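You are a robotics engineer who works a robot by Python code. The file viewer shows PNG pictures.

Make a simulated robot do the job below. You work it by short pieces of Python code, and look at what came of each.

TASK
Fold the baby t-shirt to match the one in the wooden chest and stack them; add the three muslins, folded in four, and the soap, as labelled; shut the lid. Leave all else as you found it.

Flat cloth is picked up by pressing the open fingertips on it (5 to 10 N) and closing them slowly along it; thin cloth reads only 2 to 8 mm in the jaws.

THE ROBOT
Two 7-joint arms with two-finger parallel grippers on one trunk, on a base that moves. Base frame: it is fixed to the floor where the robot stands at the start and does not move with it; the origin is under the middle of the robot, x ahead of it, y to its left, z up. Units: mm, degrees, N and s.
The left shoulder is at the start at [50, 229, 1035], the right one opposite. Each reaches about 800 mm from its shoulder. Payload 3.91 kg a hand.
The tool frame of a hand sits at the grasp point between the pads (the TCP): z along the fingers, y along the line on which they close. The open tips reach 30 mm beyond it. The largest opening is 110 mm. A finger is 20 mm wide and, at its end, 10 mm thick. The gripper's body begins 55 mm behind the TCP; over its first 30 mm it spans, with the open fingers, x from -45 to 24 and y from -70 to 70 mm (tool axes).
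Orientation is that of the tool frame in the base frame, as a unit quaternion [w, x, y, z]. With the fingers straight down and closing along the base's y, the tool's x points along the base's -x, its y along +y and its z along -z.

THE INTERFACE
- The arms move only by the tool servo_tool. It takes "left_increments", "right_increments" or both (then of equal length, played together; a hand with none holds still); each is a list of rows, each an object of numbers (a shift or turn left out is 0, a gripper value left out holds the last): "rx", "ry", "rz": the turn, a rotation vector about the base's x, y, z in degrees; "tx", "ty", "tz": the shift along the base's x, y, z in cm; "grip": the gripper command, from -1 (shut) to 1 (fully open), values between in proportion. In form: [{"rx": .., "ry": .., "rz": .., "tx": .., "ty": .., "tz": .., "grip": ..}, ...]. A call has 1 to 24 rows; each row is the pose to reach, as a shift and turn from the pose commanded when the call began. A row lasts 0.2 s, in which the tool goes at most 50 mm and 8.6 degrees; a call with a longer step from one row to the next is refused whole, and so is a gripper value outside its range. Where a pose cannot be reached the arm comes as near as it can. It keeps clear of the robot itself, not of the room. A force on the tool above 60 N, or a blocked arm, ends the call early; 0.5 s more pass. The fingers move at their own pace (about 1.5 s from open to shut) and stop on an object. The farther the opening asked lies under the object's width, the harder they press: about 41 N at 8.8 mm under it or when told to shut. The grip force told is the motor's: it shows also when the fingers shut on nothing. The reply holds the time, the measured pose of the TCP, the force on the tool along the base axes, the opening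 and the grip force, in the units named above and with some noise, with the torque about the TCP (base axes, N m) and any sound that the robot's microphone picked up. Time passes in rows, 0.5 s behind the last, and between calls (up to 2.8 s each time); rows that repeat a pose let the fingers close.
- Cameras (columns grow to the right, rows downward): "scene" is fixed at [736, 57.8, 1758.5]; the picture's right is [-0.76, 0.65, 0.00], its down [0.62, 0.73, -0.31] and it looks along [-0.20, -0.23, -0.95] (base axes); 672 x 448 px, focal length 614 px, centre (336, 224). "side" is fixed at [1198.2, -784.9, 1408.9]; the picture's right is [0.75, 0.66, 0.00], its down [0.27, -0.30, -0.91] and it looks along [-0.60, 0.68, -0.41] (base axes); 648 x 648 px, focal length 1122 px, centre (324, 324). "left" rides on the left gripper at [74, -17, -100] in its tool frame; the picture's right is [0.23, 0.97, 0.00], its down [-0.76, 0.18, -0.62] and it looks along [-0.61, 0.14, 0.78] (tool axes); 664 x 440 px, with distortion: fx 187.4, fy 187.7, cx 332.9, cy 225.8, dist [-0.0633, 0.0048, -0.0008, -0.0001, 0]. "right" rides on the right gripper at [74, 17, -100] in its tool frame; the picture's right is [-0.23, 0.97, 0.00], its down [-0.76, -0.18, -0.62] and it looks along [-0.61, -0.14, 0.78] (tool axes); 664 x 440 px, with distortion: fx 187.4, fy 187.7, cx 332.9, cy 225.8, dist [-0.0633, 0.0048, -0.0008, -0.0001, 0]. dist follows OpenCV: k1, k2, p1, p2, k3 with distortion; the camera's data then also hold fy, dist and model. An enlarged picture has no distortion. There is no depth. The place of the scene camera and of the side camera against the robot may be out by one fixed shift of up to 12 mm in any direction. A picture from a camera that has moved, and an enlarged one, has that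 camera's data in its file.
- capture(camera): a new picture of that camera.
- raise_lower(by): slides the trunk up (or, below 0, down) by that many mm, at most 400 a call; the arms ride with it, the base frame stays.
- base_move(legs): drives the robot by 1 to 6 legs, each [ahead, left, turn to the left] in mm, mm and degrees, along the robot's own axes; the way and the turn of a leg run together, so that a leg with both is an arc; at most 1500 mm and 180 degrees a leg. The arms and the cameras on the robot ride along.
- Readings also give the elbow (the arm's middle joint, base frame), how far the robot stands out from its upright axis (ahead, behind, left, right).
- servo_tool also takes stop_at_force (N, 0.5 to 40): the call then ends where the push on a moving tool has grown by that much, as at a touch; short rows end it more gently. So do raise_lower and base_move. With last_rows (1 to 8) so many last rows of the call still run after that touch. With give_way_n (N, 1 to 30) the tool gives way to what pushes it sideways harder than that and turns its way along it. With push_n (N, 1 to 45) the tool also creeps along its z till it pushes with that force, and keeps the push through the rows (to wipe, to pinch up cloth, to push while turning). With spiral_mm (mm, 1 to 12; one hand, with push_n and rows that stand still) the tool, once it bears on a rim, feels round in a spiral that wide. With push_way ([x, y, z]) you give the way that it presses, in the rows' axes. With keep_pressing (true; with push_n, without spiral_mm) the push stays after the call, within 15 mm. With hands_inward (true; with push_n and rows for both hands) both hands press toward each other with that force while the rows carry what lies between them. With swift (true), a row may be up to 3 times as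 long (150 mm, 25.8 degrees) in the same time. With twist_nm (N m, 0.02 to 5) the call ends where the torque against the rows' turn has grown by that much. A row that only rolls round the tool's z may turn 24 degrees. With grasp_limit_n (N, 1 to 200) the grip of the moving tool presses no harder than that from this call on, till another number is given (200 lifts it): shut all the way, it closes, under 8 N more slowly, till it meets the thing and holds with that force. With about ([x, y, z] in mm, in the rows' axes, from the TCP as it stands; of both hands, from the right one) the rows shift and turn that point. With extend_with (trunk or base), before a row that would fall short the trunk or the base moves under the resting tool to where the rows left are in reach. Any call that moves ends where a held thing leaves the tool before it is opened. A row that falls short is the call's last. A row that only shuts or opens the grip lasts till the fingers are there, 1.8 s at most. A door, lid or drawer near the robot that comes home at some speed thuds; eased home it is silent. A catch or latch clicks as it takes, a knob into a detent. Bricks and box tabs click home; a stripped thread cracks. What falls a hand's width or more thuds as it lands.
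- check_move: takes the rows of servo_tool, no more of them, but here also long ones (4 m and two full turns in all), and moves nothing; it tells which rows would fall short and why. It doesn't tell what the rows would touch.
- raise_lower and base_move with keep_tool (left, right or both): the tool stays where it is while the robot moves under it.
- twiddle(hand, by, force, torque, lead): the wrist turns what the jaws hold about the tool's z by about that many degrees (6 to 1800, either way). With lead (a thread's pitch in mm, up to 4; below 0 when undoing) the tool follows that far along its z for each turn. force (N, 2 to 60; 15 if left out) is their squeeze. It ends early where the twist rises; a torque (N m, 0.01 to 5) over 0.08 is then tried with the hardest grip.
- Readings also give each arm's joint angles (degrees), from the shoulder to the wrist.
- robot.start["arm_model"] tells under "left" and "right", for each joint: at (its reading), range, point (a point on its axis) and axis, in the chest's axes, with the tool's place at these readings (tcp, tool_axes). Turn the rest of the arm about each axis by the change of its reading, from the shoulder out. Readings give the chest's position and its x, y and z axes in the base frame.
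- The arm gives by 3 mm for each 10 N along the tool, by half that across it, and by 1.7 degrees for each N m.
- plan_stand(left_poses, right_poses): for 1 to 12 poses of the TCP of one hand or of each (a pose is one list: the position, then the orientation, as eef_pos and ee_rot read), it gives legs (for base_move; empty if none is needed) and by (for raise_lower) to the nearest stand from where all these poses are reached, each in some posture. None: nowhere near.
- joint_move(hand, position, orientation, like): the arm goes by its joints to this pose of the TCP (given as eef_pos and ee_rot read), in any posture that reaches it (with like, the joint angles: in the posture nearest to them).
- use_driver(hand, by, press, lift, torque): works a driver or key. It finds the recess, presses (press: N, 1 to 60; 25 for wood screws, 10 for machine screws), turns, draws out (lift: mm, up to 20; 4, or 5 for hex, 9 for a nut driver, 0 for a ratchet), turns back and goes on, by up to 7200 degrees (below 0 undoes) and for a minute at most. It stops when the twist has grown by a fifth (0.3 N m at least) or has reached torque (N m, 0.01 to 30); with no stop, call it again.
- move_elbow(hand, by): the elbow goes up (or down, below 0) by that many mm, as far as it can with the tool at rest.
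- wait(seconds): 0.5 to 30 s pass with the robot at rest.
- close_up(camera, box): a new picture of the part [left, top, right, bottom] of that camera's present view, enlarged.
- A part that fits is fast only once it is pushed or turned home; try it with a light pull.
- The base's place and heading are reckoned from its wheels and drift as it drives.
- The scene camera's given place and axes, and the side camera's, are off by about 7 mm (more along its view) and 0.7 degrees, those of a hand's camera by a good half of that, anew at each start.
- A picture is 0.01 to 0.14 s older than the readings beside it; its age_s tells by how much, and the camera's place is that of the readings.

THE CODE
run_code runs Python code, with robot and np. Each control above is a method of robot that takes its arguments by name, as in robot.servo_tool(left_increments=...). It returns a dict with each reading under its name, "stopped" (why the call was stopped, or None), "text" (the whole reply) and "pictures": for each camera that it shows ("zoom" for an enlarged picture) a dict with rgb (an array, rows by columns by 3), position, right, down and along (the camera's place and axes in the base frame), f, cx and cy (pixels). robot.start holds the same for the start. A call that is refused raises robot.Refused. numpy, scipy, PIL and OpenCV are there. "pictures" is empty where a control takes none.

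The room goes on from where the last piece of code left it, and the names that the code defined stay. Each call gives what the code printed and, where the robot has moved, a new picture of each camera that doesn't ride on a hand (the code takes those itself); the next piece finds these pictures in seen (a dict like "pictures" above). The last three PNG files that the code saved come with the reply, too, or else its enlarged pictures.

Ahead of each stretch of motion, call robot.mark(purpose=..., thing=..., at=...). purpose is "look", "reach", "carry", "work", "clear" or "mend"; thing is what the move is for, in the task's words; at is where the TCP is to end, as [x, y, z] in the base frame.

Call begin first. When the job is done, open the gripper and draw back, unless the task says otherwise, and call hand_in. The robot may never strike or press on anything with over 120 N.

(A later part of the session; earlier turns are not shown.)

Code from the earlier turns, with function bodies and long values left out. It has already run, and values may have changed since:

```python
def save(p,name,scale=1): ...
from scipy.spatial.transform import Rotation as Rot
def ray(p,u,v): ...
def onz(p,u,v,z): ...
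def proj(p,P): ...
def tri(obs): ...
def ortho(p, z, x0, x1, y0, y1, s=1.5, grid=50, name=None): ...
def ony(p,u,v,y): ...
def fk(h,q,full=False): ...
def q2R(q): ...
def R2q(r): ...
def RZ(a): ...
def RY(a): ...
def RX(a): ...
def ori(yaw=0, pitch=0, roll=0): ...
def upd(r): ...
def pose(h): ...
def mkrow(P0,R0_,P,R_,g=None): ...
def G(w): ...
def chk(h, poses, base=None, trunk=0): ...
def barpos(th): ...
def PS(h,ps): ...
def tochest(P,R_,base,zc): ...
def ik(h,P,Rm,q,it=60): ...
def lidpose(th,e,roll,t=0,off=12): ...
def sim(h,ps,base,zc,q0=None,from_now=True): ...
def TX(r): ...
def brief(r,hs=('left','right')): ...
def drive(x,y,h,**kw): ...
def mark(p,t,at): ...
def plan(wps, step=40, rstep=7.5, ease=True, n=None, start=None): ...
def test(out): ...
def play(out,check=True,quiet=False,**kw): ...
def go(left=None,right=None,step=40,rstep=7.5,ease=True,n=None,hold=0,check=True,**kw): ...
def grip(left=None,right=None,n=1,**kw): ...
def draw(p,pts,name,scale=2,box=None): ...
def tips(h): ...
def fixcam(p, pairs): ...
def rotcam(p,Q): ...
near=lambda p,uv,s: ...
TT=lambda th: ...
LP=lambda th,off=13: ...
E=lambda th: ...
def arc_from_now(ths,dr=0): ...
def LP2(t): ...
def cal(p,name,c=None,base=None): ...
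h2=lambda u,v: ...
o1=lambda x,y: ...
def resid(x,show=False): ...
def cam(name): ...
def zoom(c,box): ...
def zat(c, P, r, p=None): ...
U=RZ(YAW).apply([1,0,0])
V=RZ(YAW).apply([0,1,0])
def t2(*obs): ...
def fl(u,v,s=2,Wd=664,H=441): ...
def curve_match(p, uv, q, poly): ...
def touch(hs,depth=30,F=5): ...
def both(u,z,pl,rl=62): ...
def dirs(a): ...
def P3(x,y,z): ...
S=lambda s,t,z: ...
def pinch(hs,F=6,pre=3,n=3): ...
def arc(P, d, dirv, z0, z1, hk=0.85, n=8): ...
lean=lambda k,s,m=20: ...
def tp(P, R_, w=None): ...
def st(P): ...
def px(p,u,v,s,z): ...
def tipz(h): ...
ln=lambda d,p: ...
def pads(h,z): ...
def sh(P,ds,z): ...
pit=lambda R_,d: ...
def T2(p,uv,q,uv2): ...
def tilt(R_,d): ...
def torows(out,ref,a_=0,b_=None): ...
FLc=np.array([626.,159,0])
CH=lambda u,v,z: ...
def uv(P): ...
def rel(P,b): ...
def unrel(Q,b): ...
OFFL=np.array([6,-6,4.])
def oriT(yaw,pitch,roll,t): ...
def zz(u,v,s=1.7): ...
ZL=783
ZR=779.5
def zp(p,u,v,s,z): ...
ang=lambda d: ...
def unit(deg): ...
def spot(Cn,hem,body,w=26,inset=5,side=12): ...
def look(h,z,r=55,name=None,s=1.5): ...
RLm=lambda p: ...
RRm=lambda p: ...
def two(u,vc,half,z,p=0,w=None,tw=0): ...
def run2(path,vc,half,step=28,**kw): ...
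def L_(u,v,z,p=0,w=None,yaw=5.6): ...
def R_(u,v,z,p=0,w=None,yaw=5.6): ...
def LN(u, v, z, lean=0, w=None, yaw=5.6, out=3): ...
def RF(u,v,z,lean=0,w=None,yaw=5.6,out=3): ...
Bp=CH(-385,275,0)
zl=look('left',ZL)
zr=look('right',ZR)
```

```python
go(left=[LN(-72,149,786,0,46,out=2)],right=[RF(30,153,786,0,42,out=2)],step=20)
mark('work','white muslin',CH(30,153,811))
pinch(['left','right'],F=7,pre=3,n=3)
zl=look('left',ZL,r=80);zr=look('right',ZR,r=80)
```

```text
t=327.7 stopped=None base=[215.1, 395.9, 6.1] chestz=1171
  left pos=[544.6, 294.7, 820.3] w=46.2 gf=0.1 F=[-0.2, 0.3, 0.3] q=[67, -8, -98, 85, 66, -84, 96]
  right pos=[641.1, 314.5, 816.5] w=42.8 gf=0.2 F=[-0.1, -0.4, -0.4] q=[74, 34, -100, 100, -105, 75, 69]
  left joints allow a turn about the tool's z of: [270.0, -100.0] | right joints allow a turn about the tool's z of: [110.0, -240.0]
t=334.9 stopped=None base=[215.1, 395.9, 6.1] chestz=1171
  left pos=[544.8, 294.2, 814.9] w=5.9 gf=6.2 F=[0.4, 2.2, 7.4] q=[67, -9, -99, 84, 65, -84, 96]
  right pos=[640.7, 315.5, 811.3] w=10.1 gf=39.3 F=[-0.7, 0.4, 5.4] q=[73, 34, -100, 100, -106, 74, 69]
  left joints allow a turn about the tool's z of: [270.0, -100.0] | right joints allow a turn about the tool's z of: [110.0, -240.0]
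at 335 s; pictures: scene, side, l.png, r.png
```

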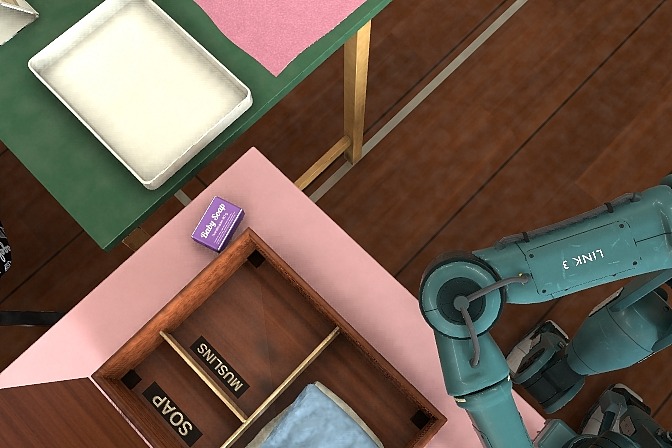

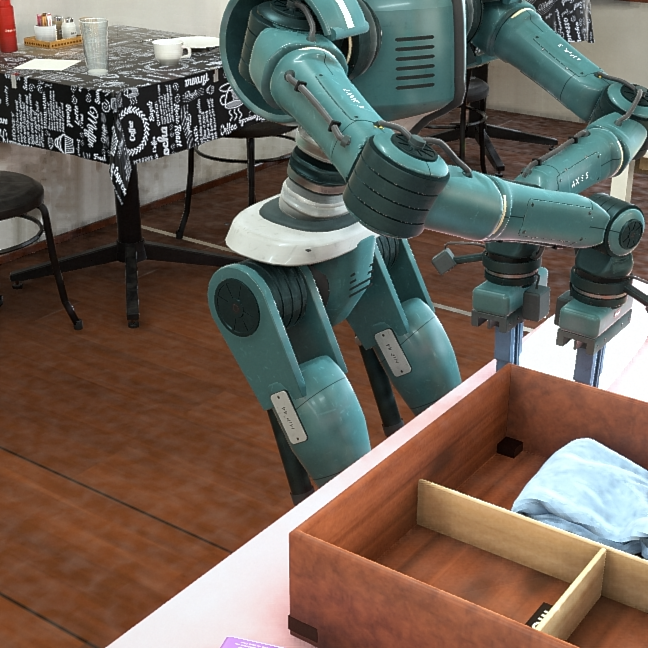

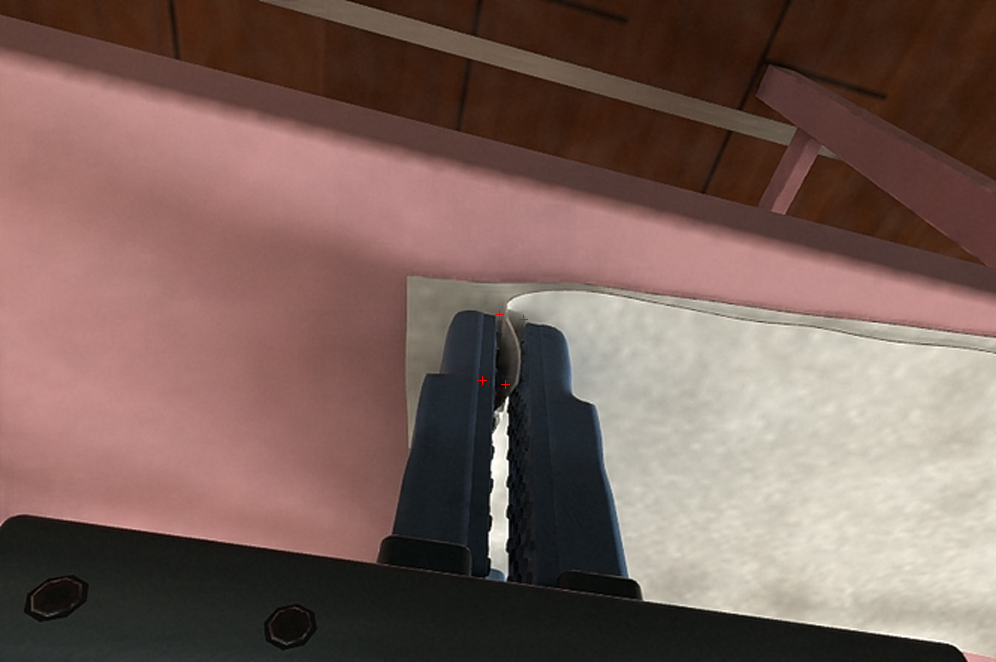

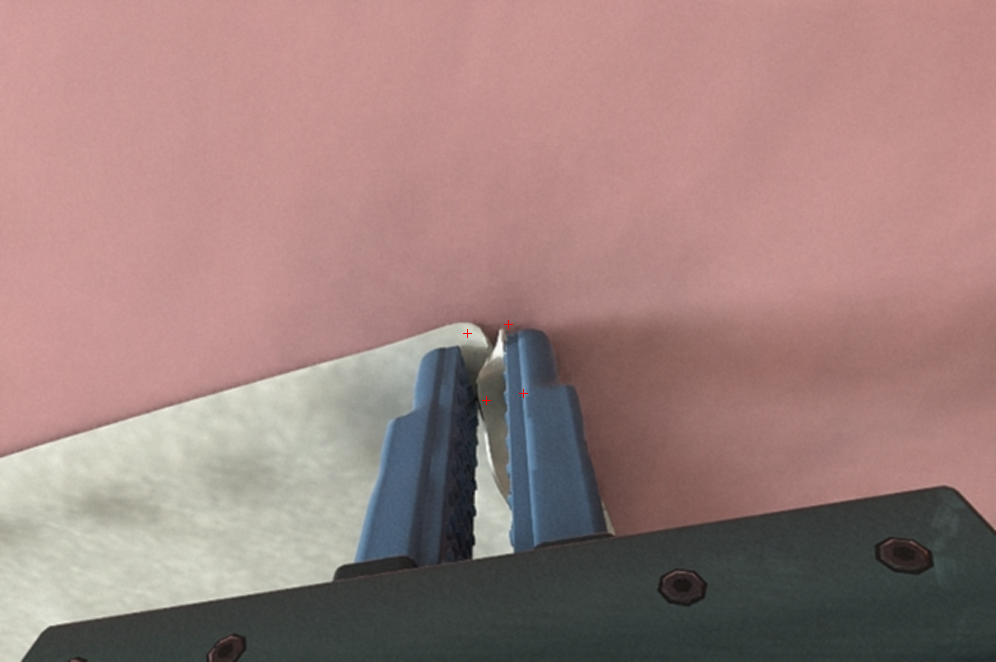

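```python
print(uv(px(zl,407,277,1.5,ZL+1)-OFFL),uv(px(zl,408,430,1.5,ZL+1)-OFFL),uv(tipz('left')-OFFL))
mark('mend','white muslin',CH(-73,138,815))
go(left=[LN(-72,146,788,-2,20,out=1),LN(-73,138,790,-5,38,out=1),LN(-73,138,786,-5,38,out=1)],step=5,hold=1)
zl=look('left',ZL,r=50)
```

```text
(-87, 124, 780) (-41, 129, 780) (-72, 149, 811)
t=336.4 stopped=None base=[215.1, 395.9, 6.1] chestz=1171
  left pos=[544.9, 280.8, 816.8] w=38.2 gf=0.1 F=[-0.1, 0.1, -0.3] q=[67, -14, -99, 77, 68, -87, 94]
  left joints allow a turn about the tool's z of: [160.0, -100.0]
at 336 s; pictures: scene, side, l.png
```

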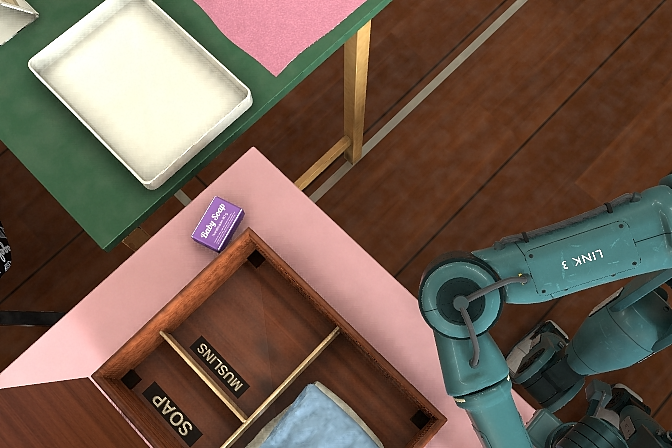

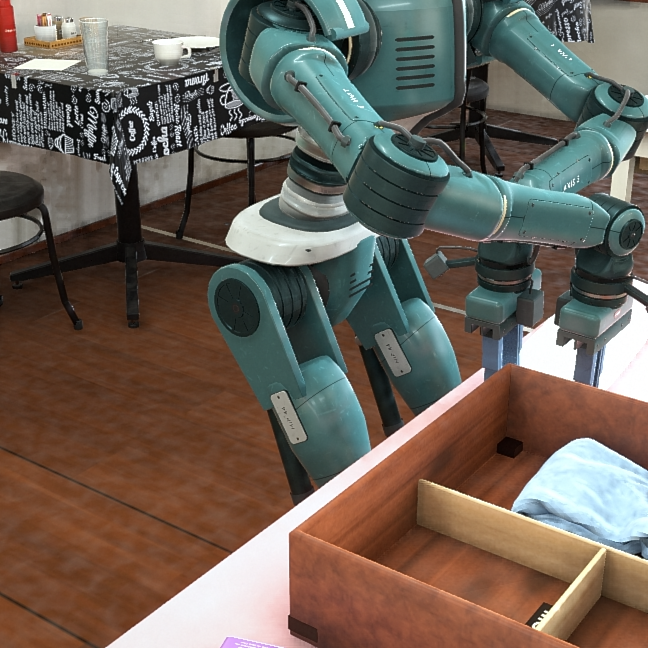

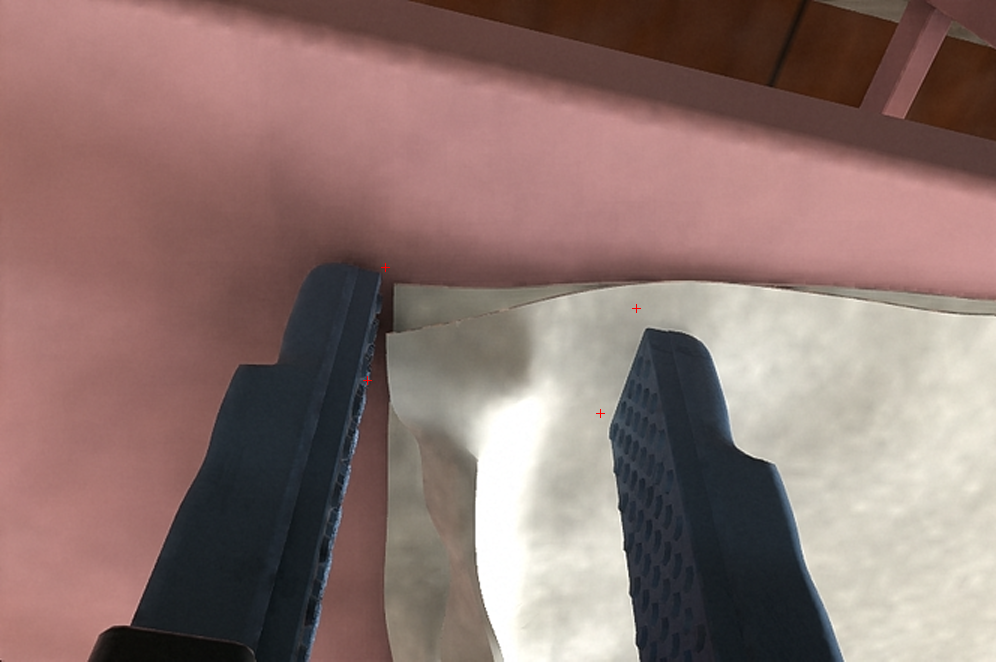

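```python
go(left=[LN(-71,136.5,785,-5,38,out=1)],step=5)
mark('work','white muslin',CH(-71,137,815))
pinch(['left'],F=7,pre=2,n=3)
zl=look('left',ZL,r=50)
```

```text
t=337.1 stopped=None base=[215.1, 395.9, 6.1] chestz=1171
  left pos=[548.4, 279.8, 818.2] w=38.2 gf=0.1 F=[-0.6, 0.4, 0.3] q=[67, -15, -99, 76, 68, -88, 93]
  left joints allow a turn about the tool's z of: [150.0, -100.0]
t=340.3 stopped=None base=[215.1, 395.9, 6.1] chestz=1171
  left pos=[547.7, 278.9, 813.7] w=7.8 gf=38.8 F=[-0.3, -0.8, 6.7] q=[66, -15, -99, 76, 68, -87, 93]
  left joints allow a turn about the tool's z of: [260.0, -100.0]
at 340 s; pictures: scene, side, l.png
```

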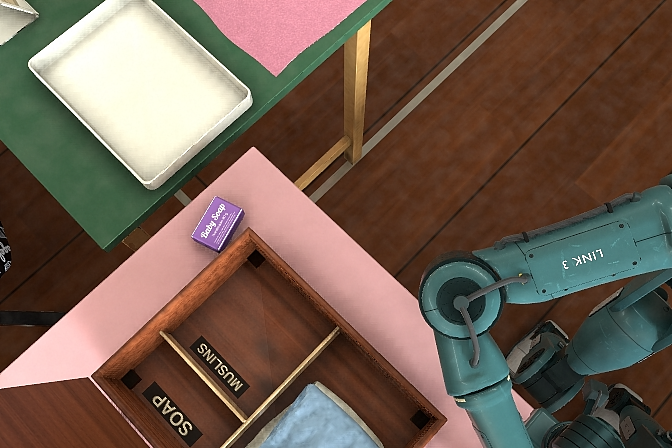

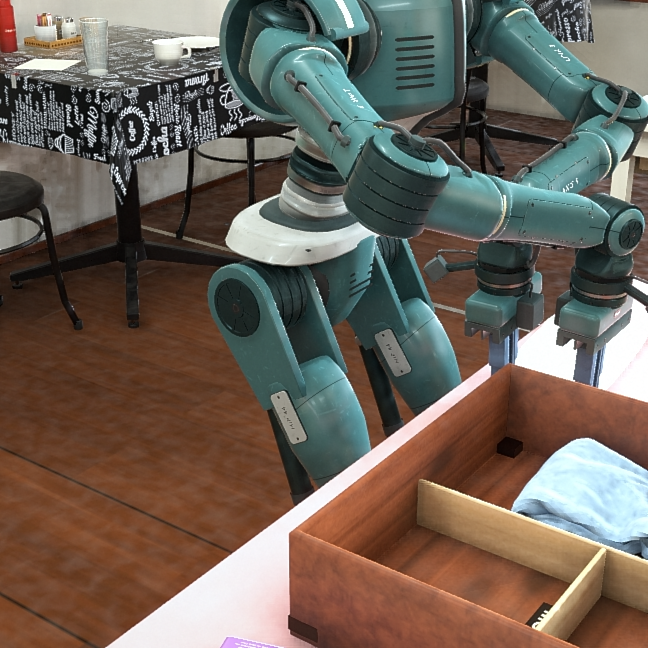

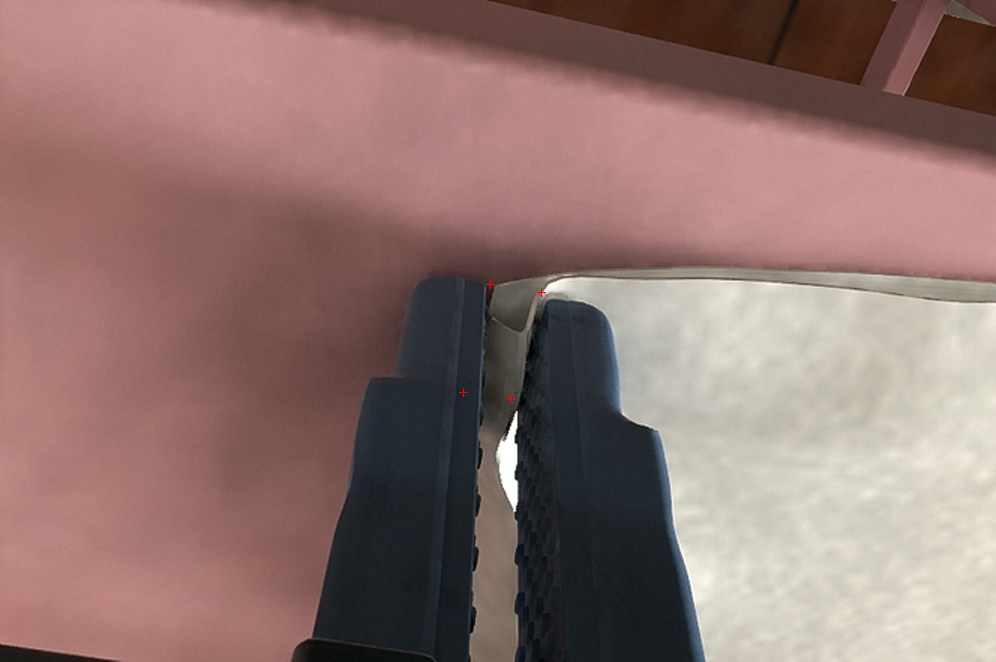

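```python
pl=cam('left');pr=cam('right');save(pl,'l.png',2);save(pr,'r.png',2)
print(uv(tipz('left')-OFFL),uv(tipz('right')))
```

```text
(-71, 136, 810) (29, 154, 811)
at 340 s; pictures: l.png, r.png
```

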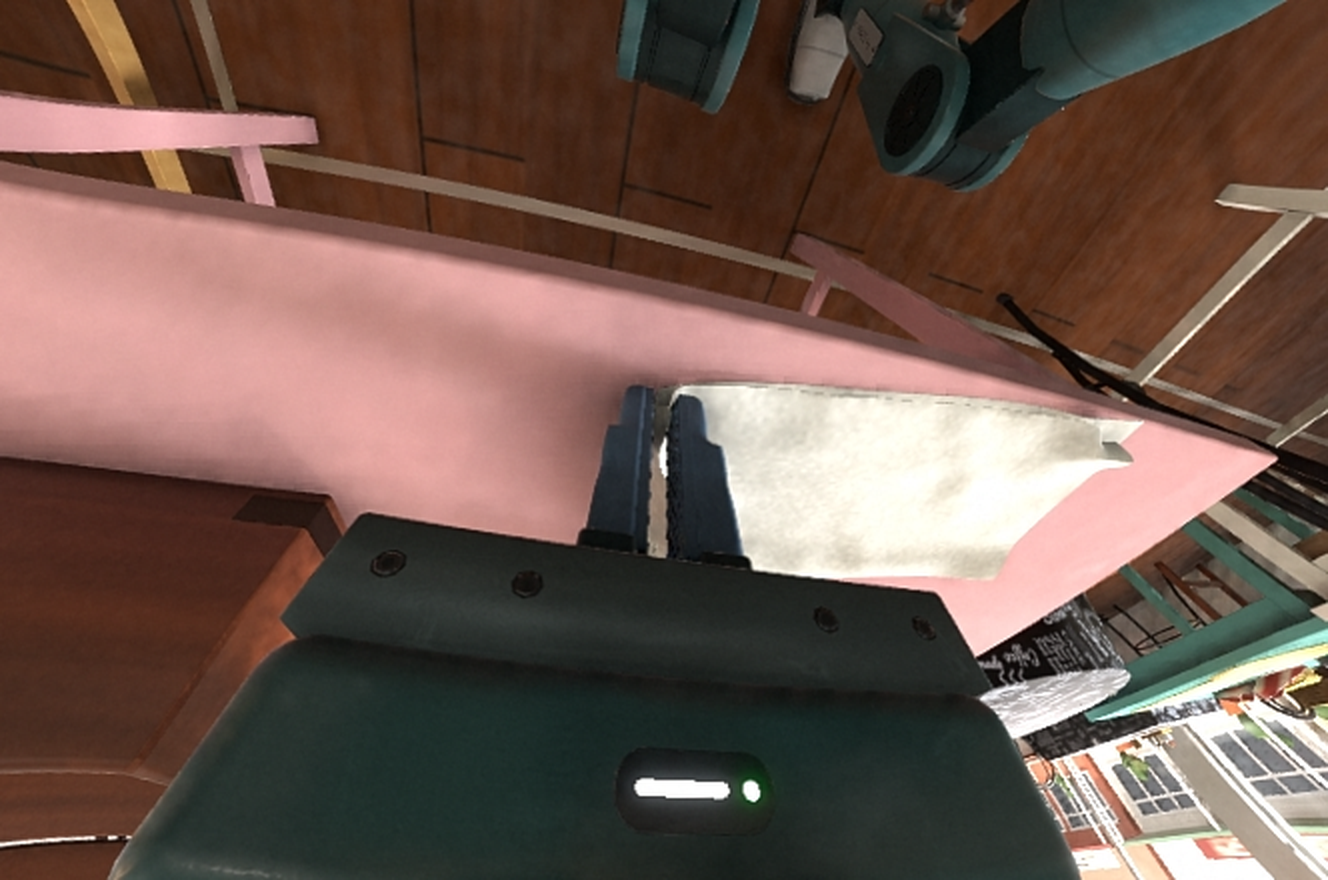

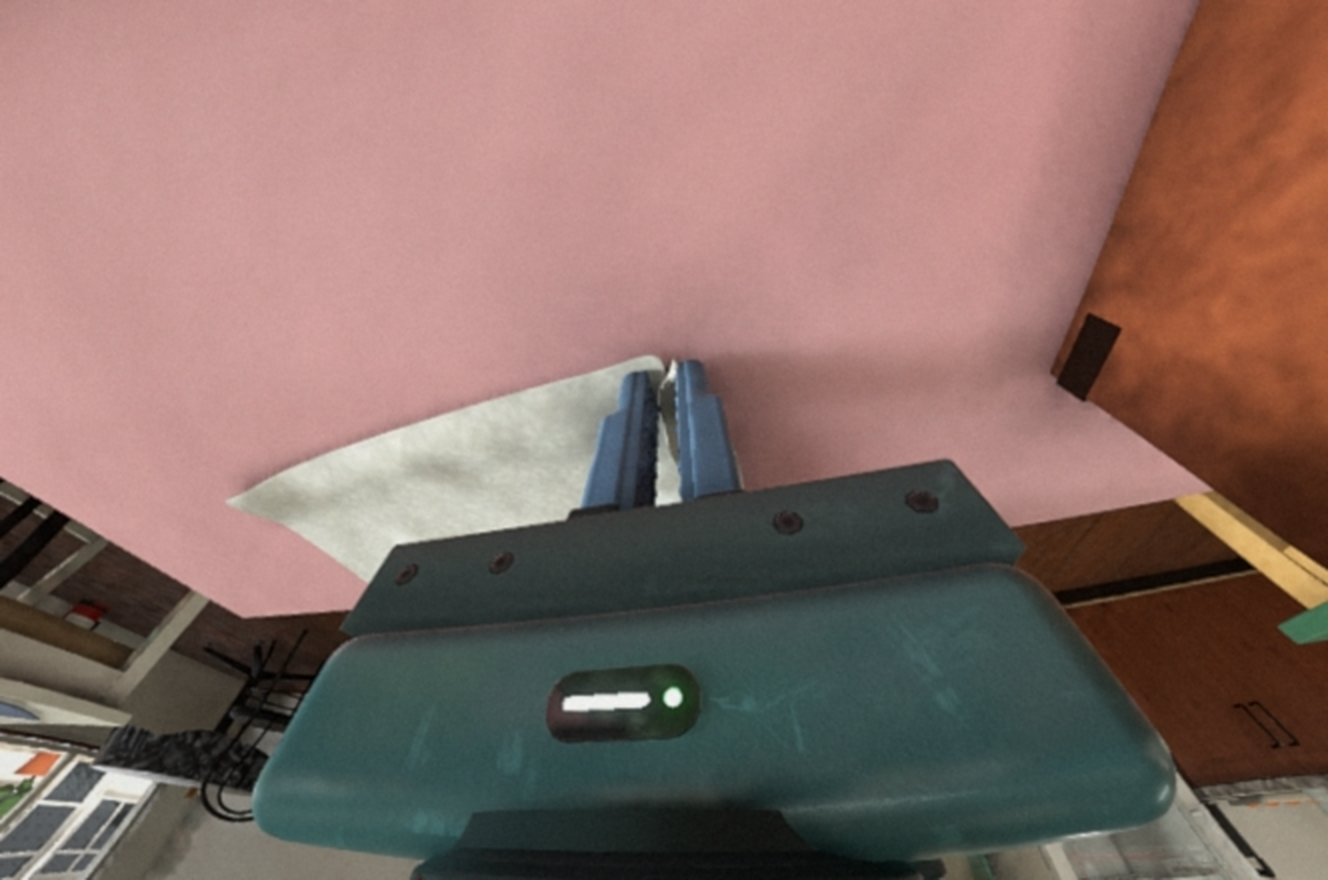

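```python
for z in (781,783): print('L cam',uv(px(pl,1141,423,2,z)-OFFL),uv(px(pl,993,579,2,z)-OFFL), 'table corner',uv(px(pl,1276,457,2,z)-OFFL))
print('R cam',uv(px(pr,227,502,2,ZR+1)),uv(px(pr,243,617,2,ZR)))
```

```text
L cam (-107, 390, 777) (36, 422, 777) table corner (-108, 560, 777)
L cam (-108, 386, 779) (33, 417, 779) table corner (-108, 553, 779)
R cam (14, 421, 780) (-110, 571, 780)
at 340 s; pictures: none, as the robot has not moved
```

```python
def half_arc(v0,vc_,r,u0,u1,ths,f,l0=0,l1=0,hk=.95,**k):
    out=[]
    for th in ths:
        t=np.radians(th);rr=(vc_-v0)+(r-(vc_-v0))*th/180
        out.append(f(u0+(u1-u0)*th/180,vc_-rr*np.cos(t),783+hk*rr*np.sin(t),l0+(l1-l0)*th/180,**k))
    return out
ths=[20,45,70,95,120,145]
mark('work','white muslin',CH(14,365,875))
go(left=half_arc(136,249,112,-71,-90,ths,LN,-5,0),right=half_arc(154,264,112,29,12,ths,RF,0,0),step=28)
zl=zat('left',CH(-60,340,790),100);save(zl,'zl.png',1.7)
zr=zat('right',CH(0,350,790),100);save(zr,'zr.png',1.7)
print(uv(tipz('left')-OFFL),uv(tipz('right')))
```

```text
t=343.2 stopped=None base=[215.1, 395.9, 6.1] chestz=1172
  left pos=[511.6, 484.4, 875.2] w=7.6 gf=37.6 F=[-0.2, 0.7, 0.1] q=[71, 28, -94, 124, 66, -91, 98]
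  right pos=[607.4, 513.2, 870.6] w=9.7 gf=37.4 F=[-0.2, -0.6, -0.6] q=[77, 1, -95, 81, -99, 84, 82]
  left joints allow a turn about the tool's z of: [280.0, -90.0] | right joints allow a turn about the tool's z of: [90.0, -250.0]
(-86, 342, 871) (14, 354, 871)
at 343 s; pictures: scene, side, zl.png, zr.png
```

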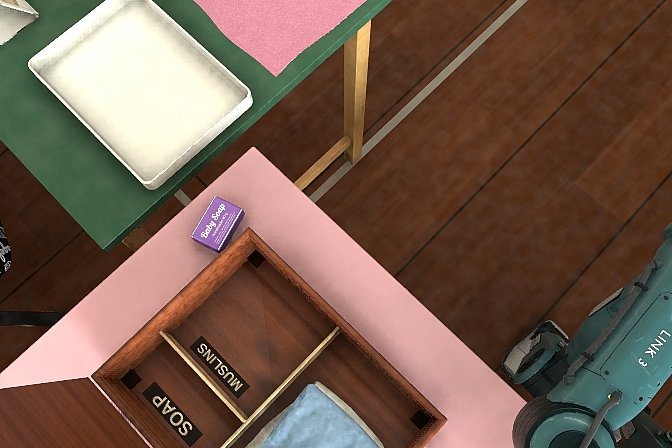

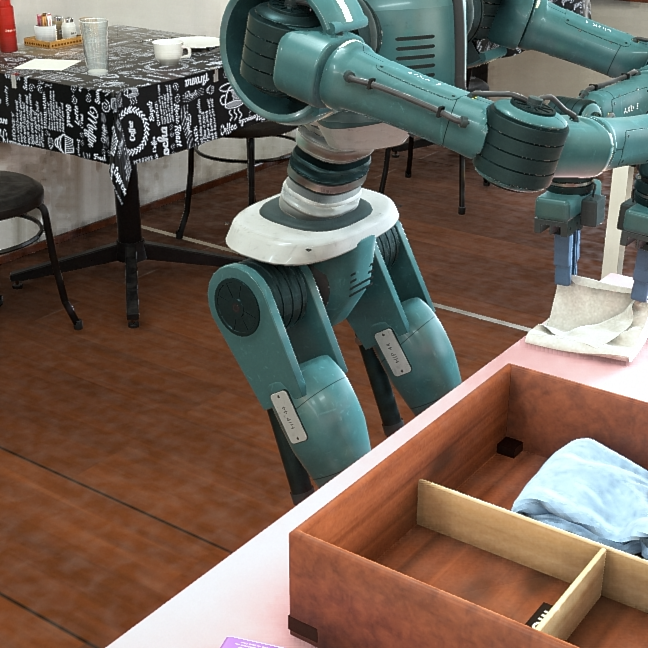

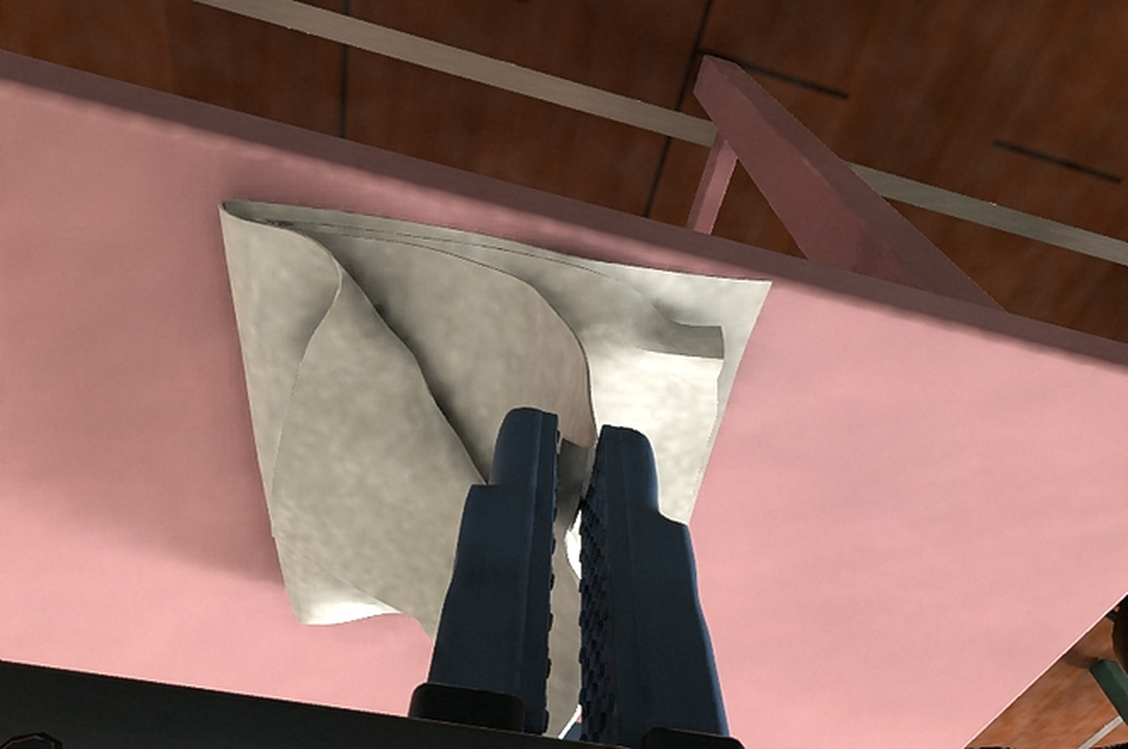

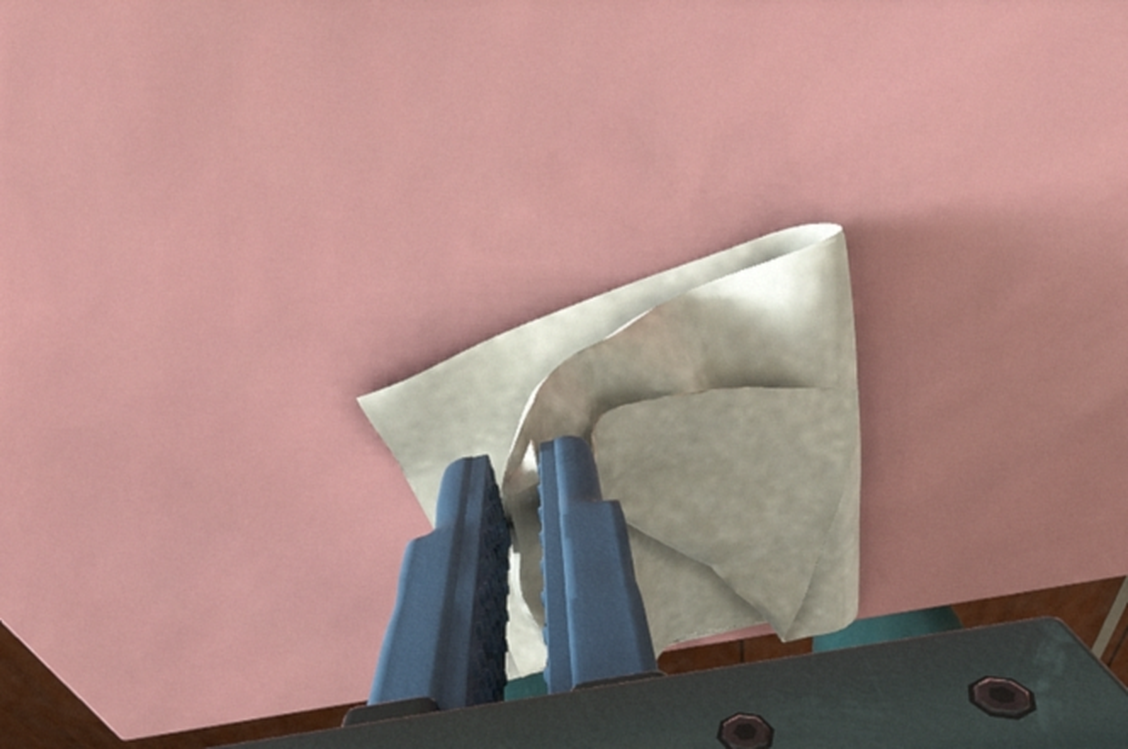

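```python
zs=zat('side',CH(-40,300,810),75);save(zs,'sd.png',1.6)
print('L',[uv(px(zl,u,v,1.7,ZL+1)-OFFL) for u,v in [(771,282),(221,205),(300,622)]])
print('R',[uv(px(zr,u,v,1.7,ZR+1)) for u,v in [(357,398),(843,228)]])
z3=zat('left',CH(-50,290,800),55);save(z3,'zl.png',1.7)
```

```text
L [(-110, 389, 780), (-98, 255, 780), (49, 271, 780)]
R [(17, 405, 780), (31, 270, 780)]
at 343 s; pictures: sd.png, zl.png
```

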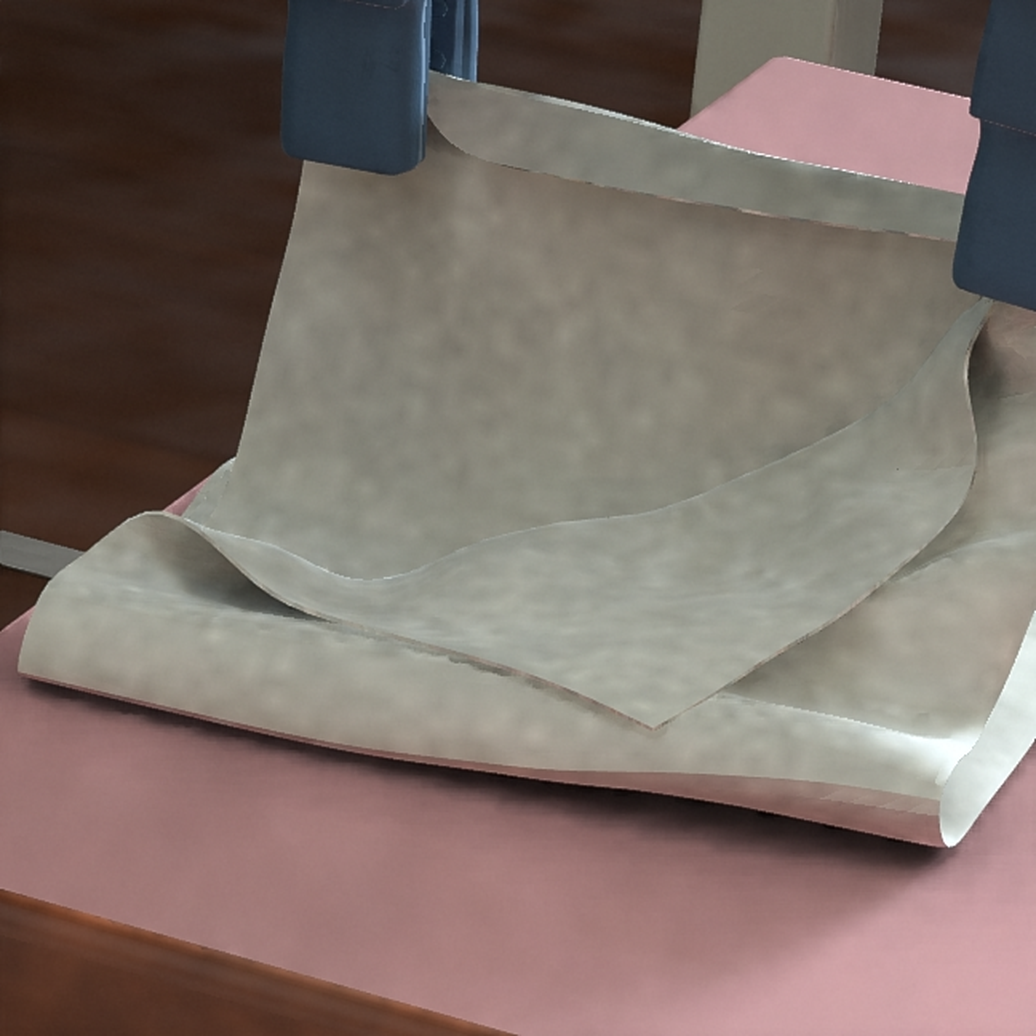

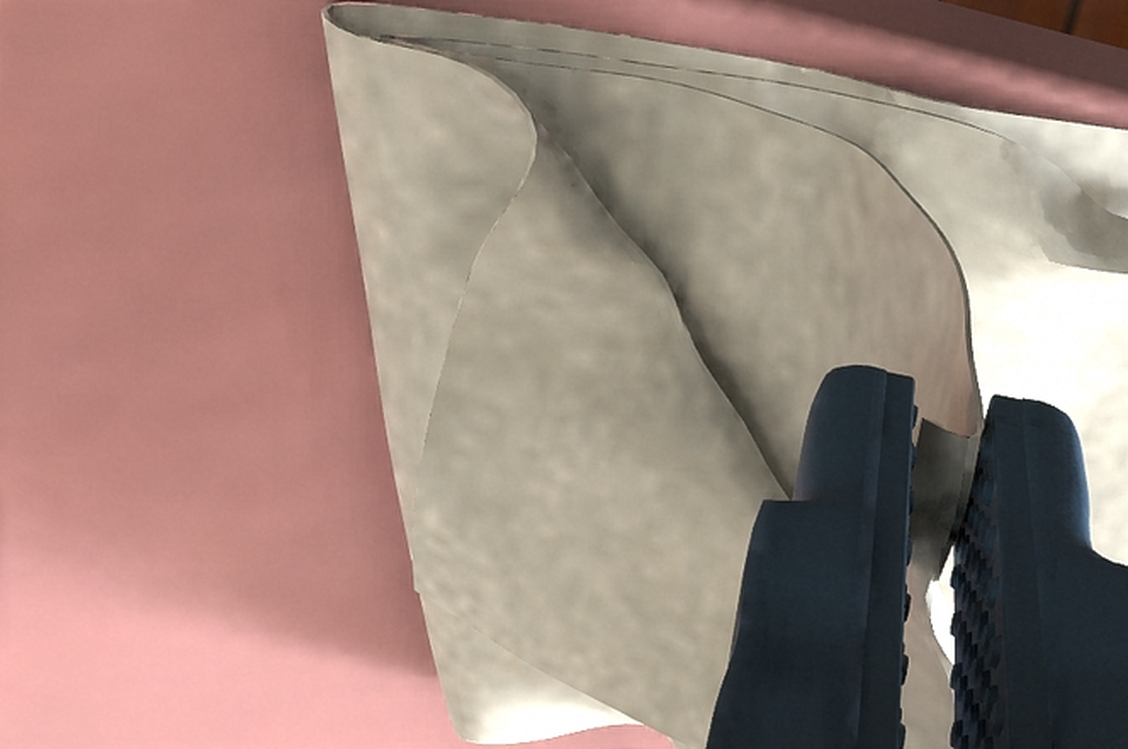

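```python
mark('work','white muslin',CH(5,380,822))
go(left=[LN(-91,358,815,5),LN(-93,364,793,10)],right=[RF(8,373,815,5),RF(5,380,793,10)],step=18)
mark('clear','white muslin',CH(12,385,880))
go(left=[LN(-93,368,794,10,20),LN(-93,380,797,10,34),LN(-93,392,803,8,34),LN(-96,385,850,3,34)],right=[RF(5,384,794,10,22),RF(5,396,797,8,34),RF(5,406,803,5,34),RF(14,395,850,0,34)],step=10)
zl=zat('left',CH(-50,330,790),85);save(zl,'zl.png',1.7)
zr=zat('right',CH(-30,340,790),85);save(zr,'zr.png',1.7)
zs=zat('side',CH(-40,320,800),75);save(zs,'sd.png',1.6)
```

```text
t=344.7 stopped=None base=[215.1, 395.9, 6.1] chestz=1172
  left pos=[502.3, 511.4, 826.1] w=7.3 gf=38.1 F=[-0.3, 0.1, 0.6] q=[63, 41, -97, 127, 55, -74, 90]
  right pos=[595.5, 542.8, 822.5] w=9.7 gf=37.6 F=[-0.3, -0.8, -0.3] q=[73, -13, -101, 64, -101, 87, 80]
  left joints allow a turn about the tool's z of: [290.0, -130.0] | right joints allow a turn about the tool's z of: [90.0, -250.0]
t=347.0 stopped=None base=[215.1, 395.9, 6.1] chestz=1172
  left pos=[496.9, 527.9, 884.3] w=34.4 gf=0.0 F=[-0.4, 0.6, -0.4] q=[71, 40, -94, 133, 66, -85, 93]
  right pos=[602.9, 553.6, 880.0] w=33.6 gf=0.1 F=[-0.2, -0.4, -0.5] q=[77, -7, -94, 73, -98, 85, 81]
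  left joints allow a turn about the tool's z of: [280.0, -90.0] | right joints allow a turn about the tool's z of: [90.0, -250.0]
at 347 s; pictures: scene, side, zl.png, zr.png, sd.png
```

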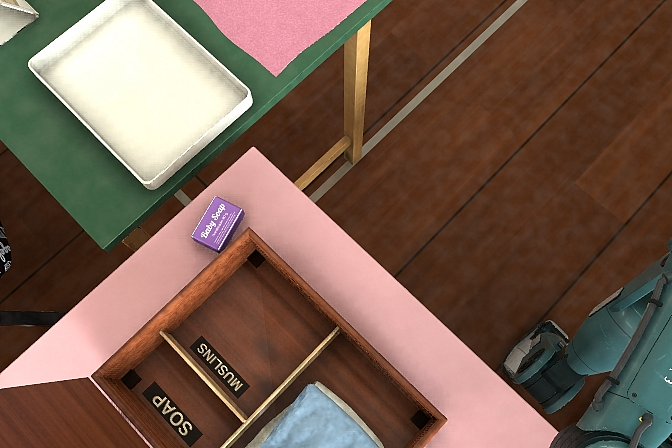

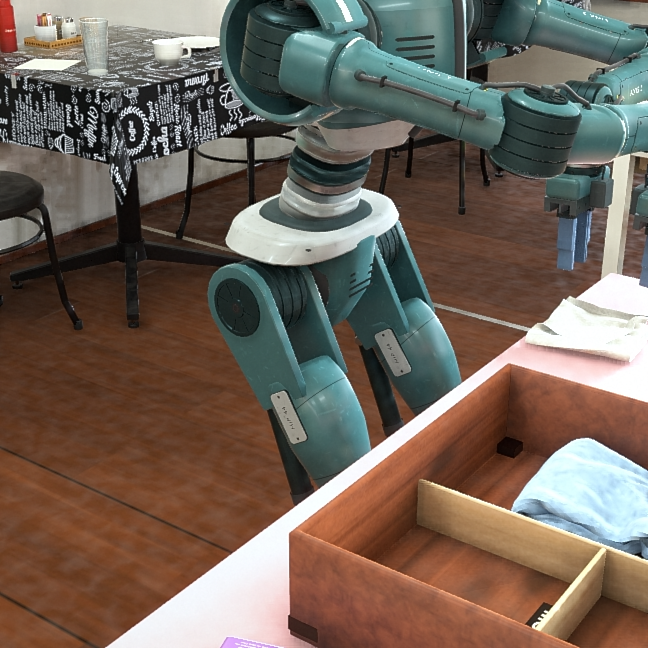

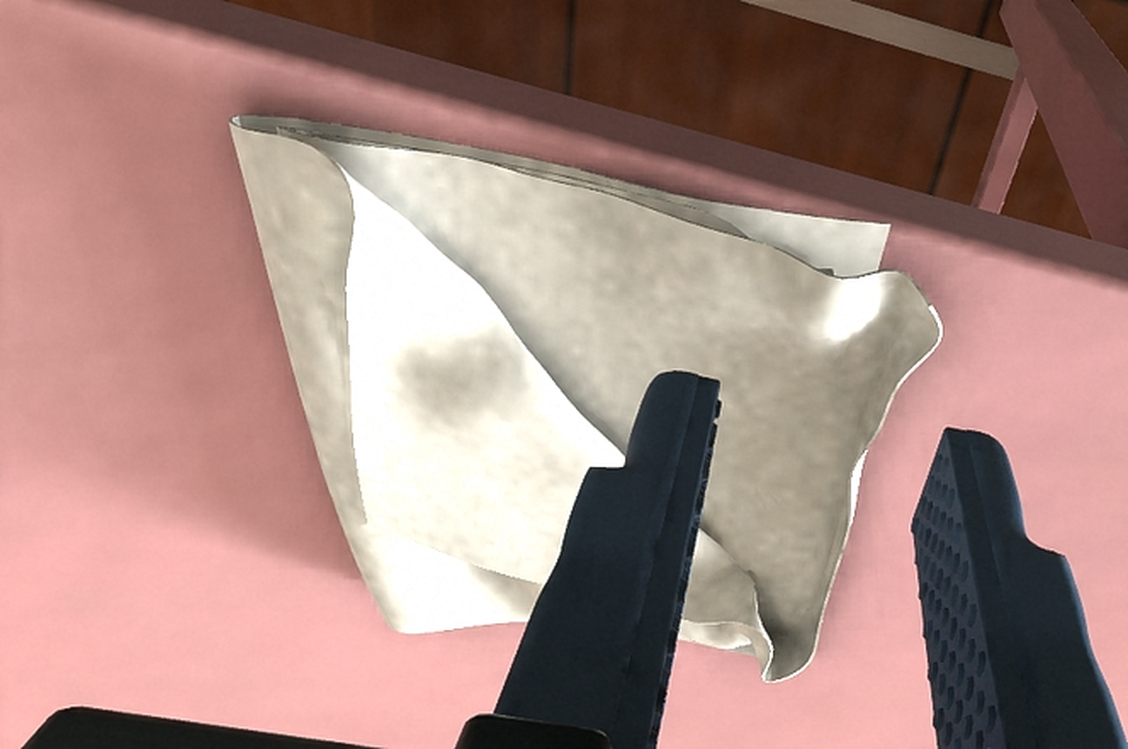

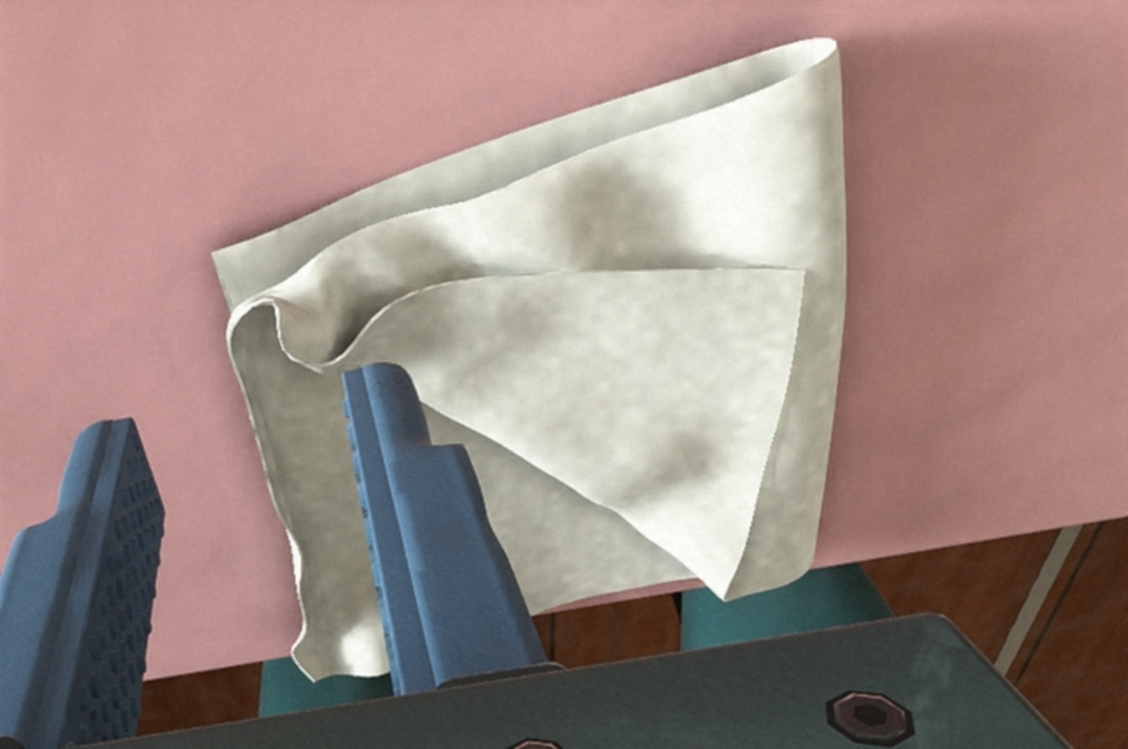

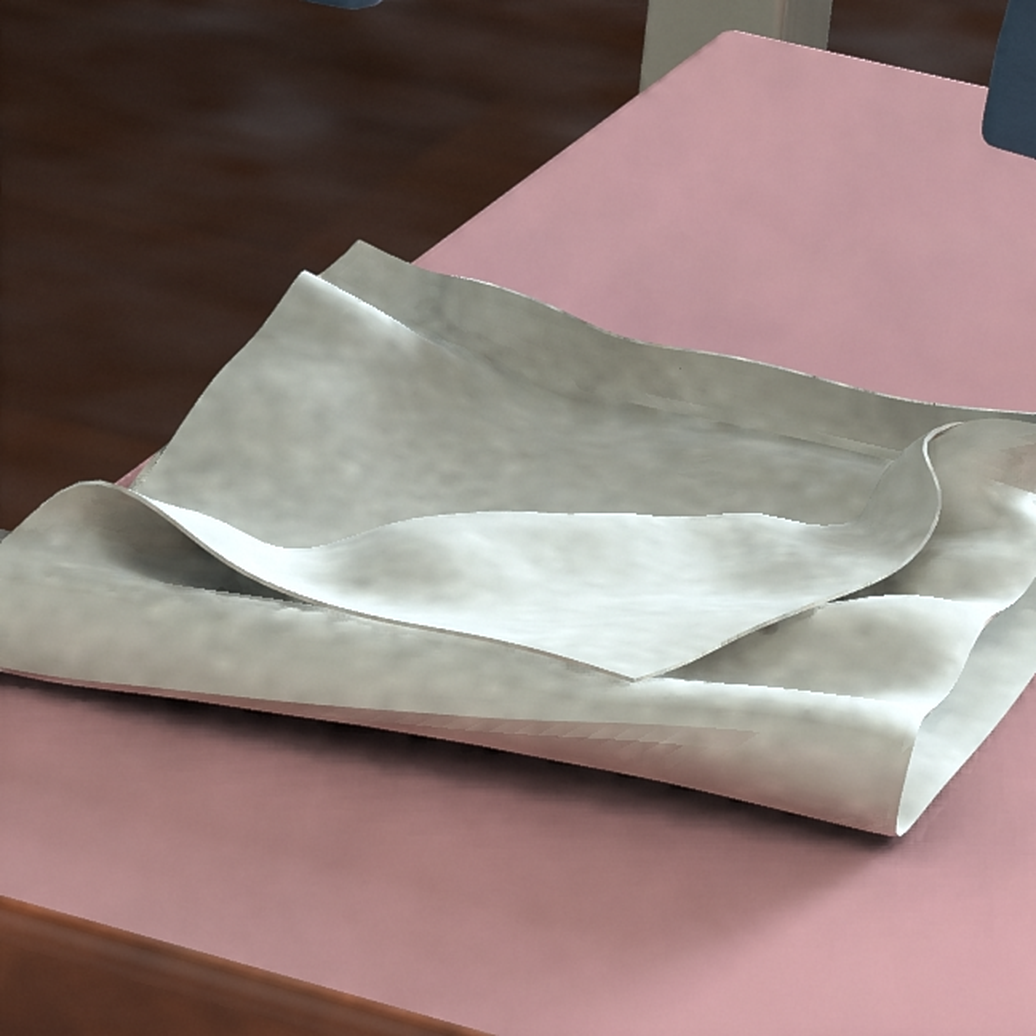

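```python
def offl(p): q=dict(p);q['position']=p['position']-OFFL;return q
def T3(*obs):
    r_=tri([(p,*zz(u,v,s)) for p,u,v,s in obs]);d=r_[0]-FLc
    return (round(d@U,1),round(d@V,1),r_[0][2]),r_[1]
zl2=offl(zl)
print('tip',T3((zl2,367,523,1.7),(zr,805,269,1.7)),T3((zl2,367,523,1.7),(zr,805,269,1.7),(zs,636,680,1.6)))
print('near arch',T3((zl2,350,185,1.7),(zr,725,600,1.7)),T3((zr,725,600,1.7),(zs,125,490,1.6)))
print('T corner',T3((zl2,935,308,1.7),(zr,292,657,1.7)),T3((zl2,935,308,1.7),(zs,358,241,1.6)))
print('T arch',T3((zl2,835,277,1.7),(zs,305,272,1.6)))
print('far fold corner',T3((zl2,768,680,1.7),(zr,272,302,1.7)))
print('crease pt',T3((zl2,480,283,1.7),(zr,612,509,1.7)))
print('ridge far',T3((zl2,400,632,1.7),(zr,836,60,1.7)), T3((zr,833,58,1.7),(zs,925,708,1.6)))
print([uv(px(zl2,u,v,1.7,780)) for u,v in [(890,225),(231,120)]],[uv(px(zr,u,v,1.7,780)) for u,v in [(212,253),(835,42)]])
save(zat('side',CH(-20,275,800),30),'sd.png',1.3)
```

```text
tip ((np.float64(-7.2), np.float64(280.0), np.float64(794.0)), [0.0, 0.0]) ((np.float64(-6.1), np.float64(281.3), np.float64(795.9)), [2.5, 0.3, 2.6])
near arch ((np.float64(-98.3), np.float64(287.3), np.float64(798.7)), [0.6, 0.6]) ((np.float64(-89.8), np.float64(290.1), np.float64(804.0)), [2.2, 2.2])
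T corner ((np.float64(-99.4), np.float64(406.0), np.float64(791.6)), [2.1, 2.1]) ((np.float64(-102.9), np.float64(402.9), np.float64(800.7)), [0.7, 0.7])
T arch ((np.float64(-103.7), np.float64(382.6), np.float64(801.8)), [1.6, 1.6])
far fold corner ((np.float64(14.4), np.float64(390.4), np.float64(800.3)), [0.2, 0.2])
crease pt ((np.float64(-75.2), np.float64(308.9), np.float64(780.6)), [3.2, 3.2])
ridge far ((np.float64(32.9), np.float64(283.7), np.float64(794.3)), [1.6, 1.6]) ((np.float64(36.4), np.float64(287.0), np.float64(802.4)), [0.6, 0.6])
[(-110, 391, 780), (-97, 256, 780)] [(20, 402, 780), (31, 275, 780)]
at 347 s; pictures: sd.png
```

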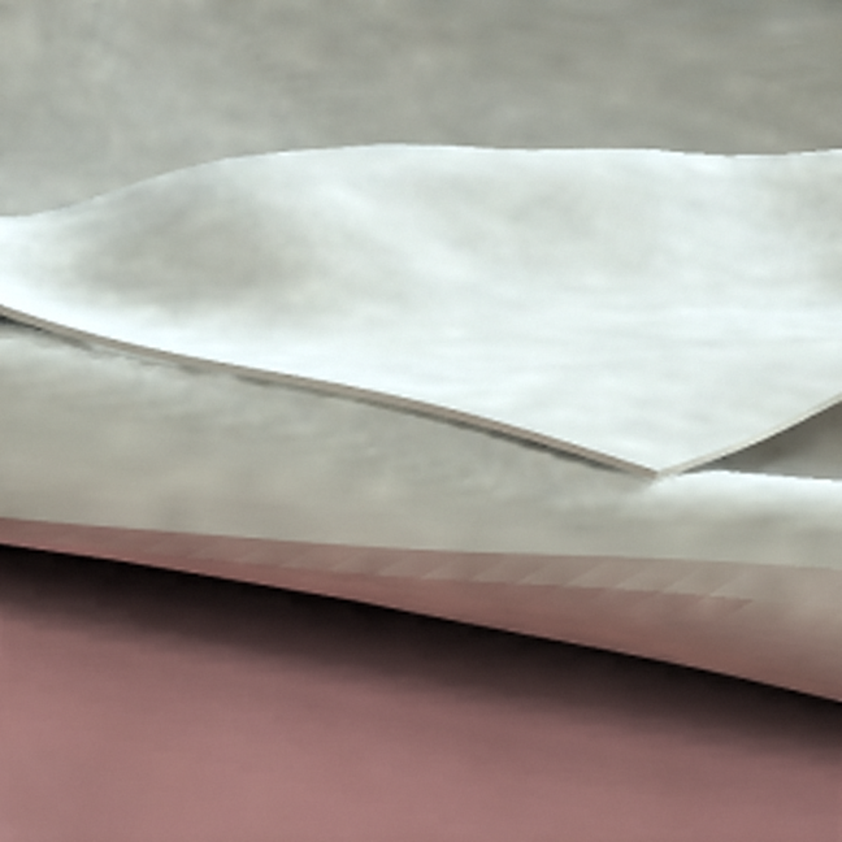

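```python
mark('mend','white muslin',CH(-14,298,815))
go(left=[LN(-96,385,852,0,34,yaw=-30,out=0),L_(-50,340,845,0,34),L_(-15,299,812,0,34)],right=[RF(10,230,860,0,34,yaw=-30,out=0),R_(-15,150,850,0,34),R_(-20,150,835,0,34)],step=35)
zl=look('left',790,r=50)
zr=zat('right',CH(-15,290,795),45);save(zr,'zr.png',1.5)
zs=zat('side',CH(-20,290,800),45);save(zs,'sd.png',1.3)
```

```text
t=350.4 stopped=None base=[215.1, 395.9, 6.1] chestz=1172
  left pos=[588.4, 448.8, 844.9] w=34.4 gf=0.0 F=[0.3, 0.7, 0.3] q=[77, 18, -101, 102, 75, -78, -4]
  right pos=[591.2, 306.5, 864.9] w=33.6 gf=0.1 F=[0.0, -0.5, -0.5] q=[72, 40, -92, 117, -109, 84, 169]
  left joints allow a turn about the tool's z of: [170.0, -200.0] | right joints allow a turn about the tool's z of: [0.0, -340.0]
at 350 s; pictures: scene, side, l.png, zr.png, sd.png
```

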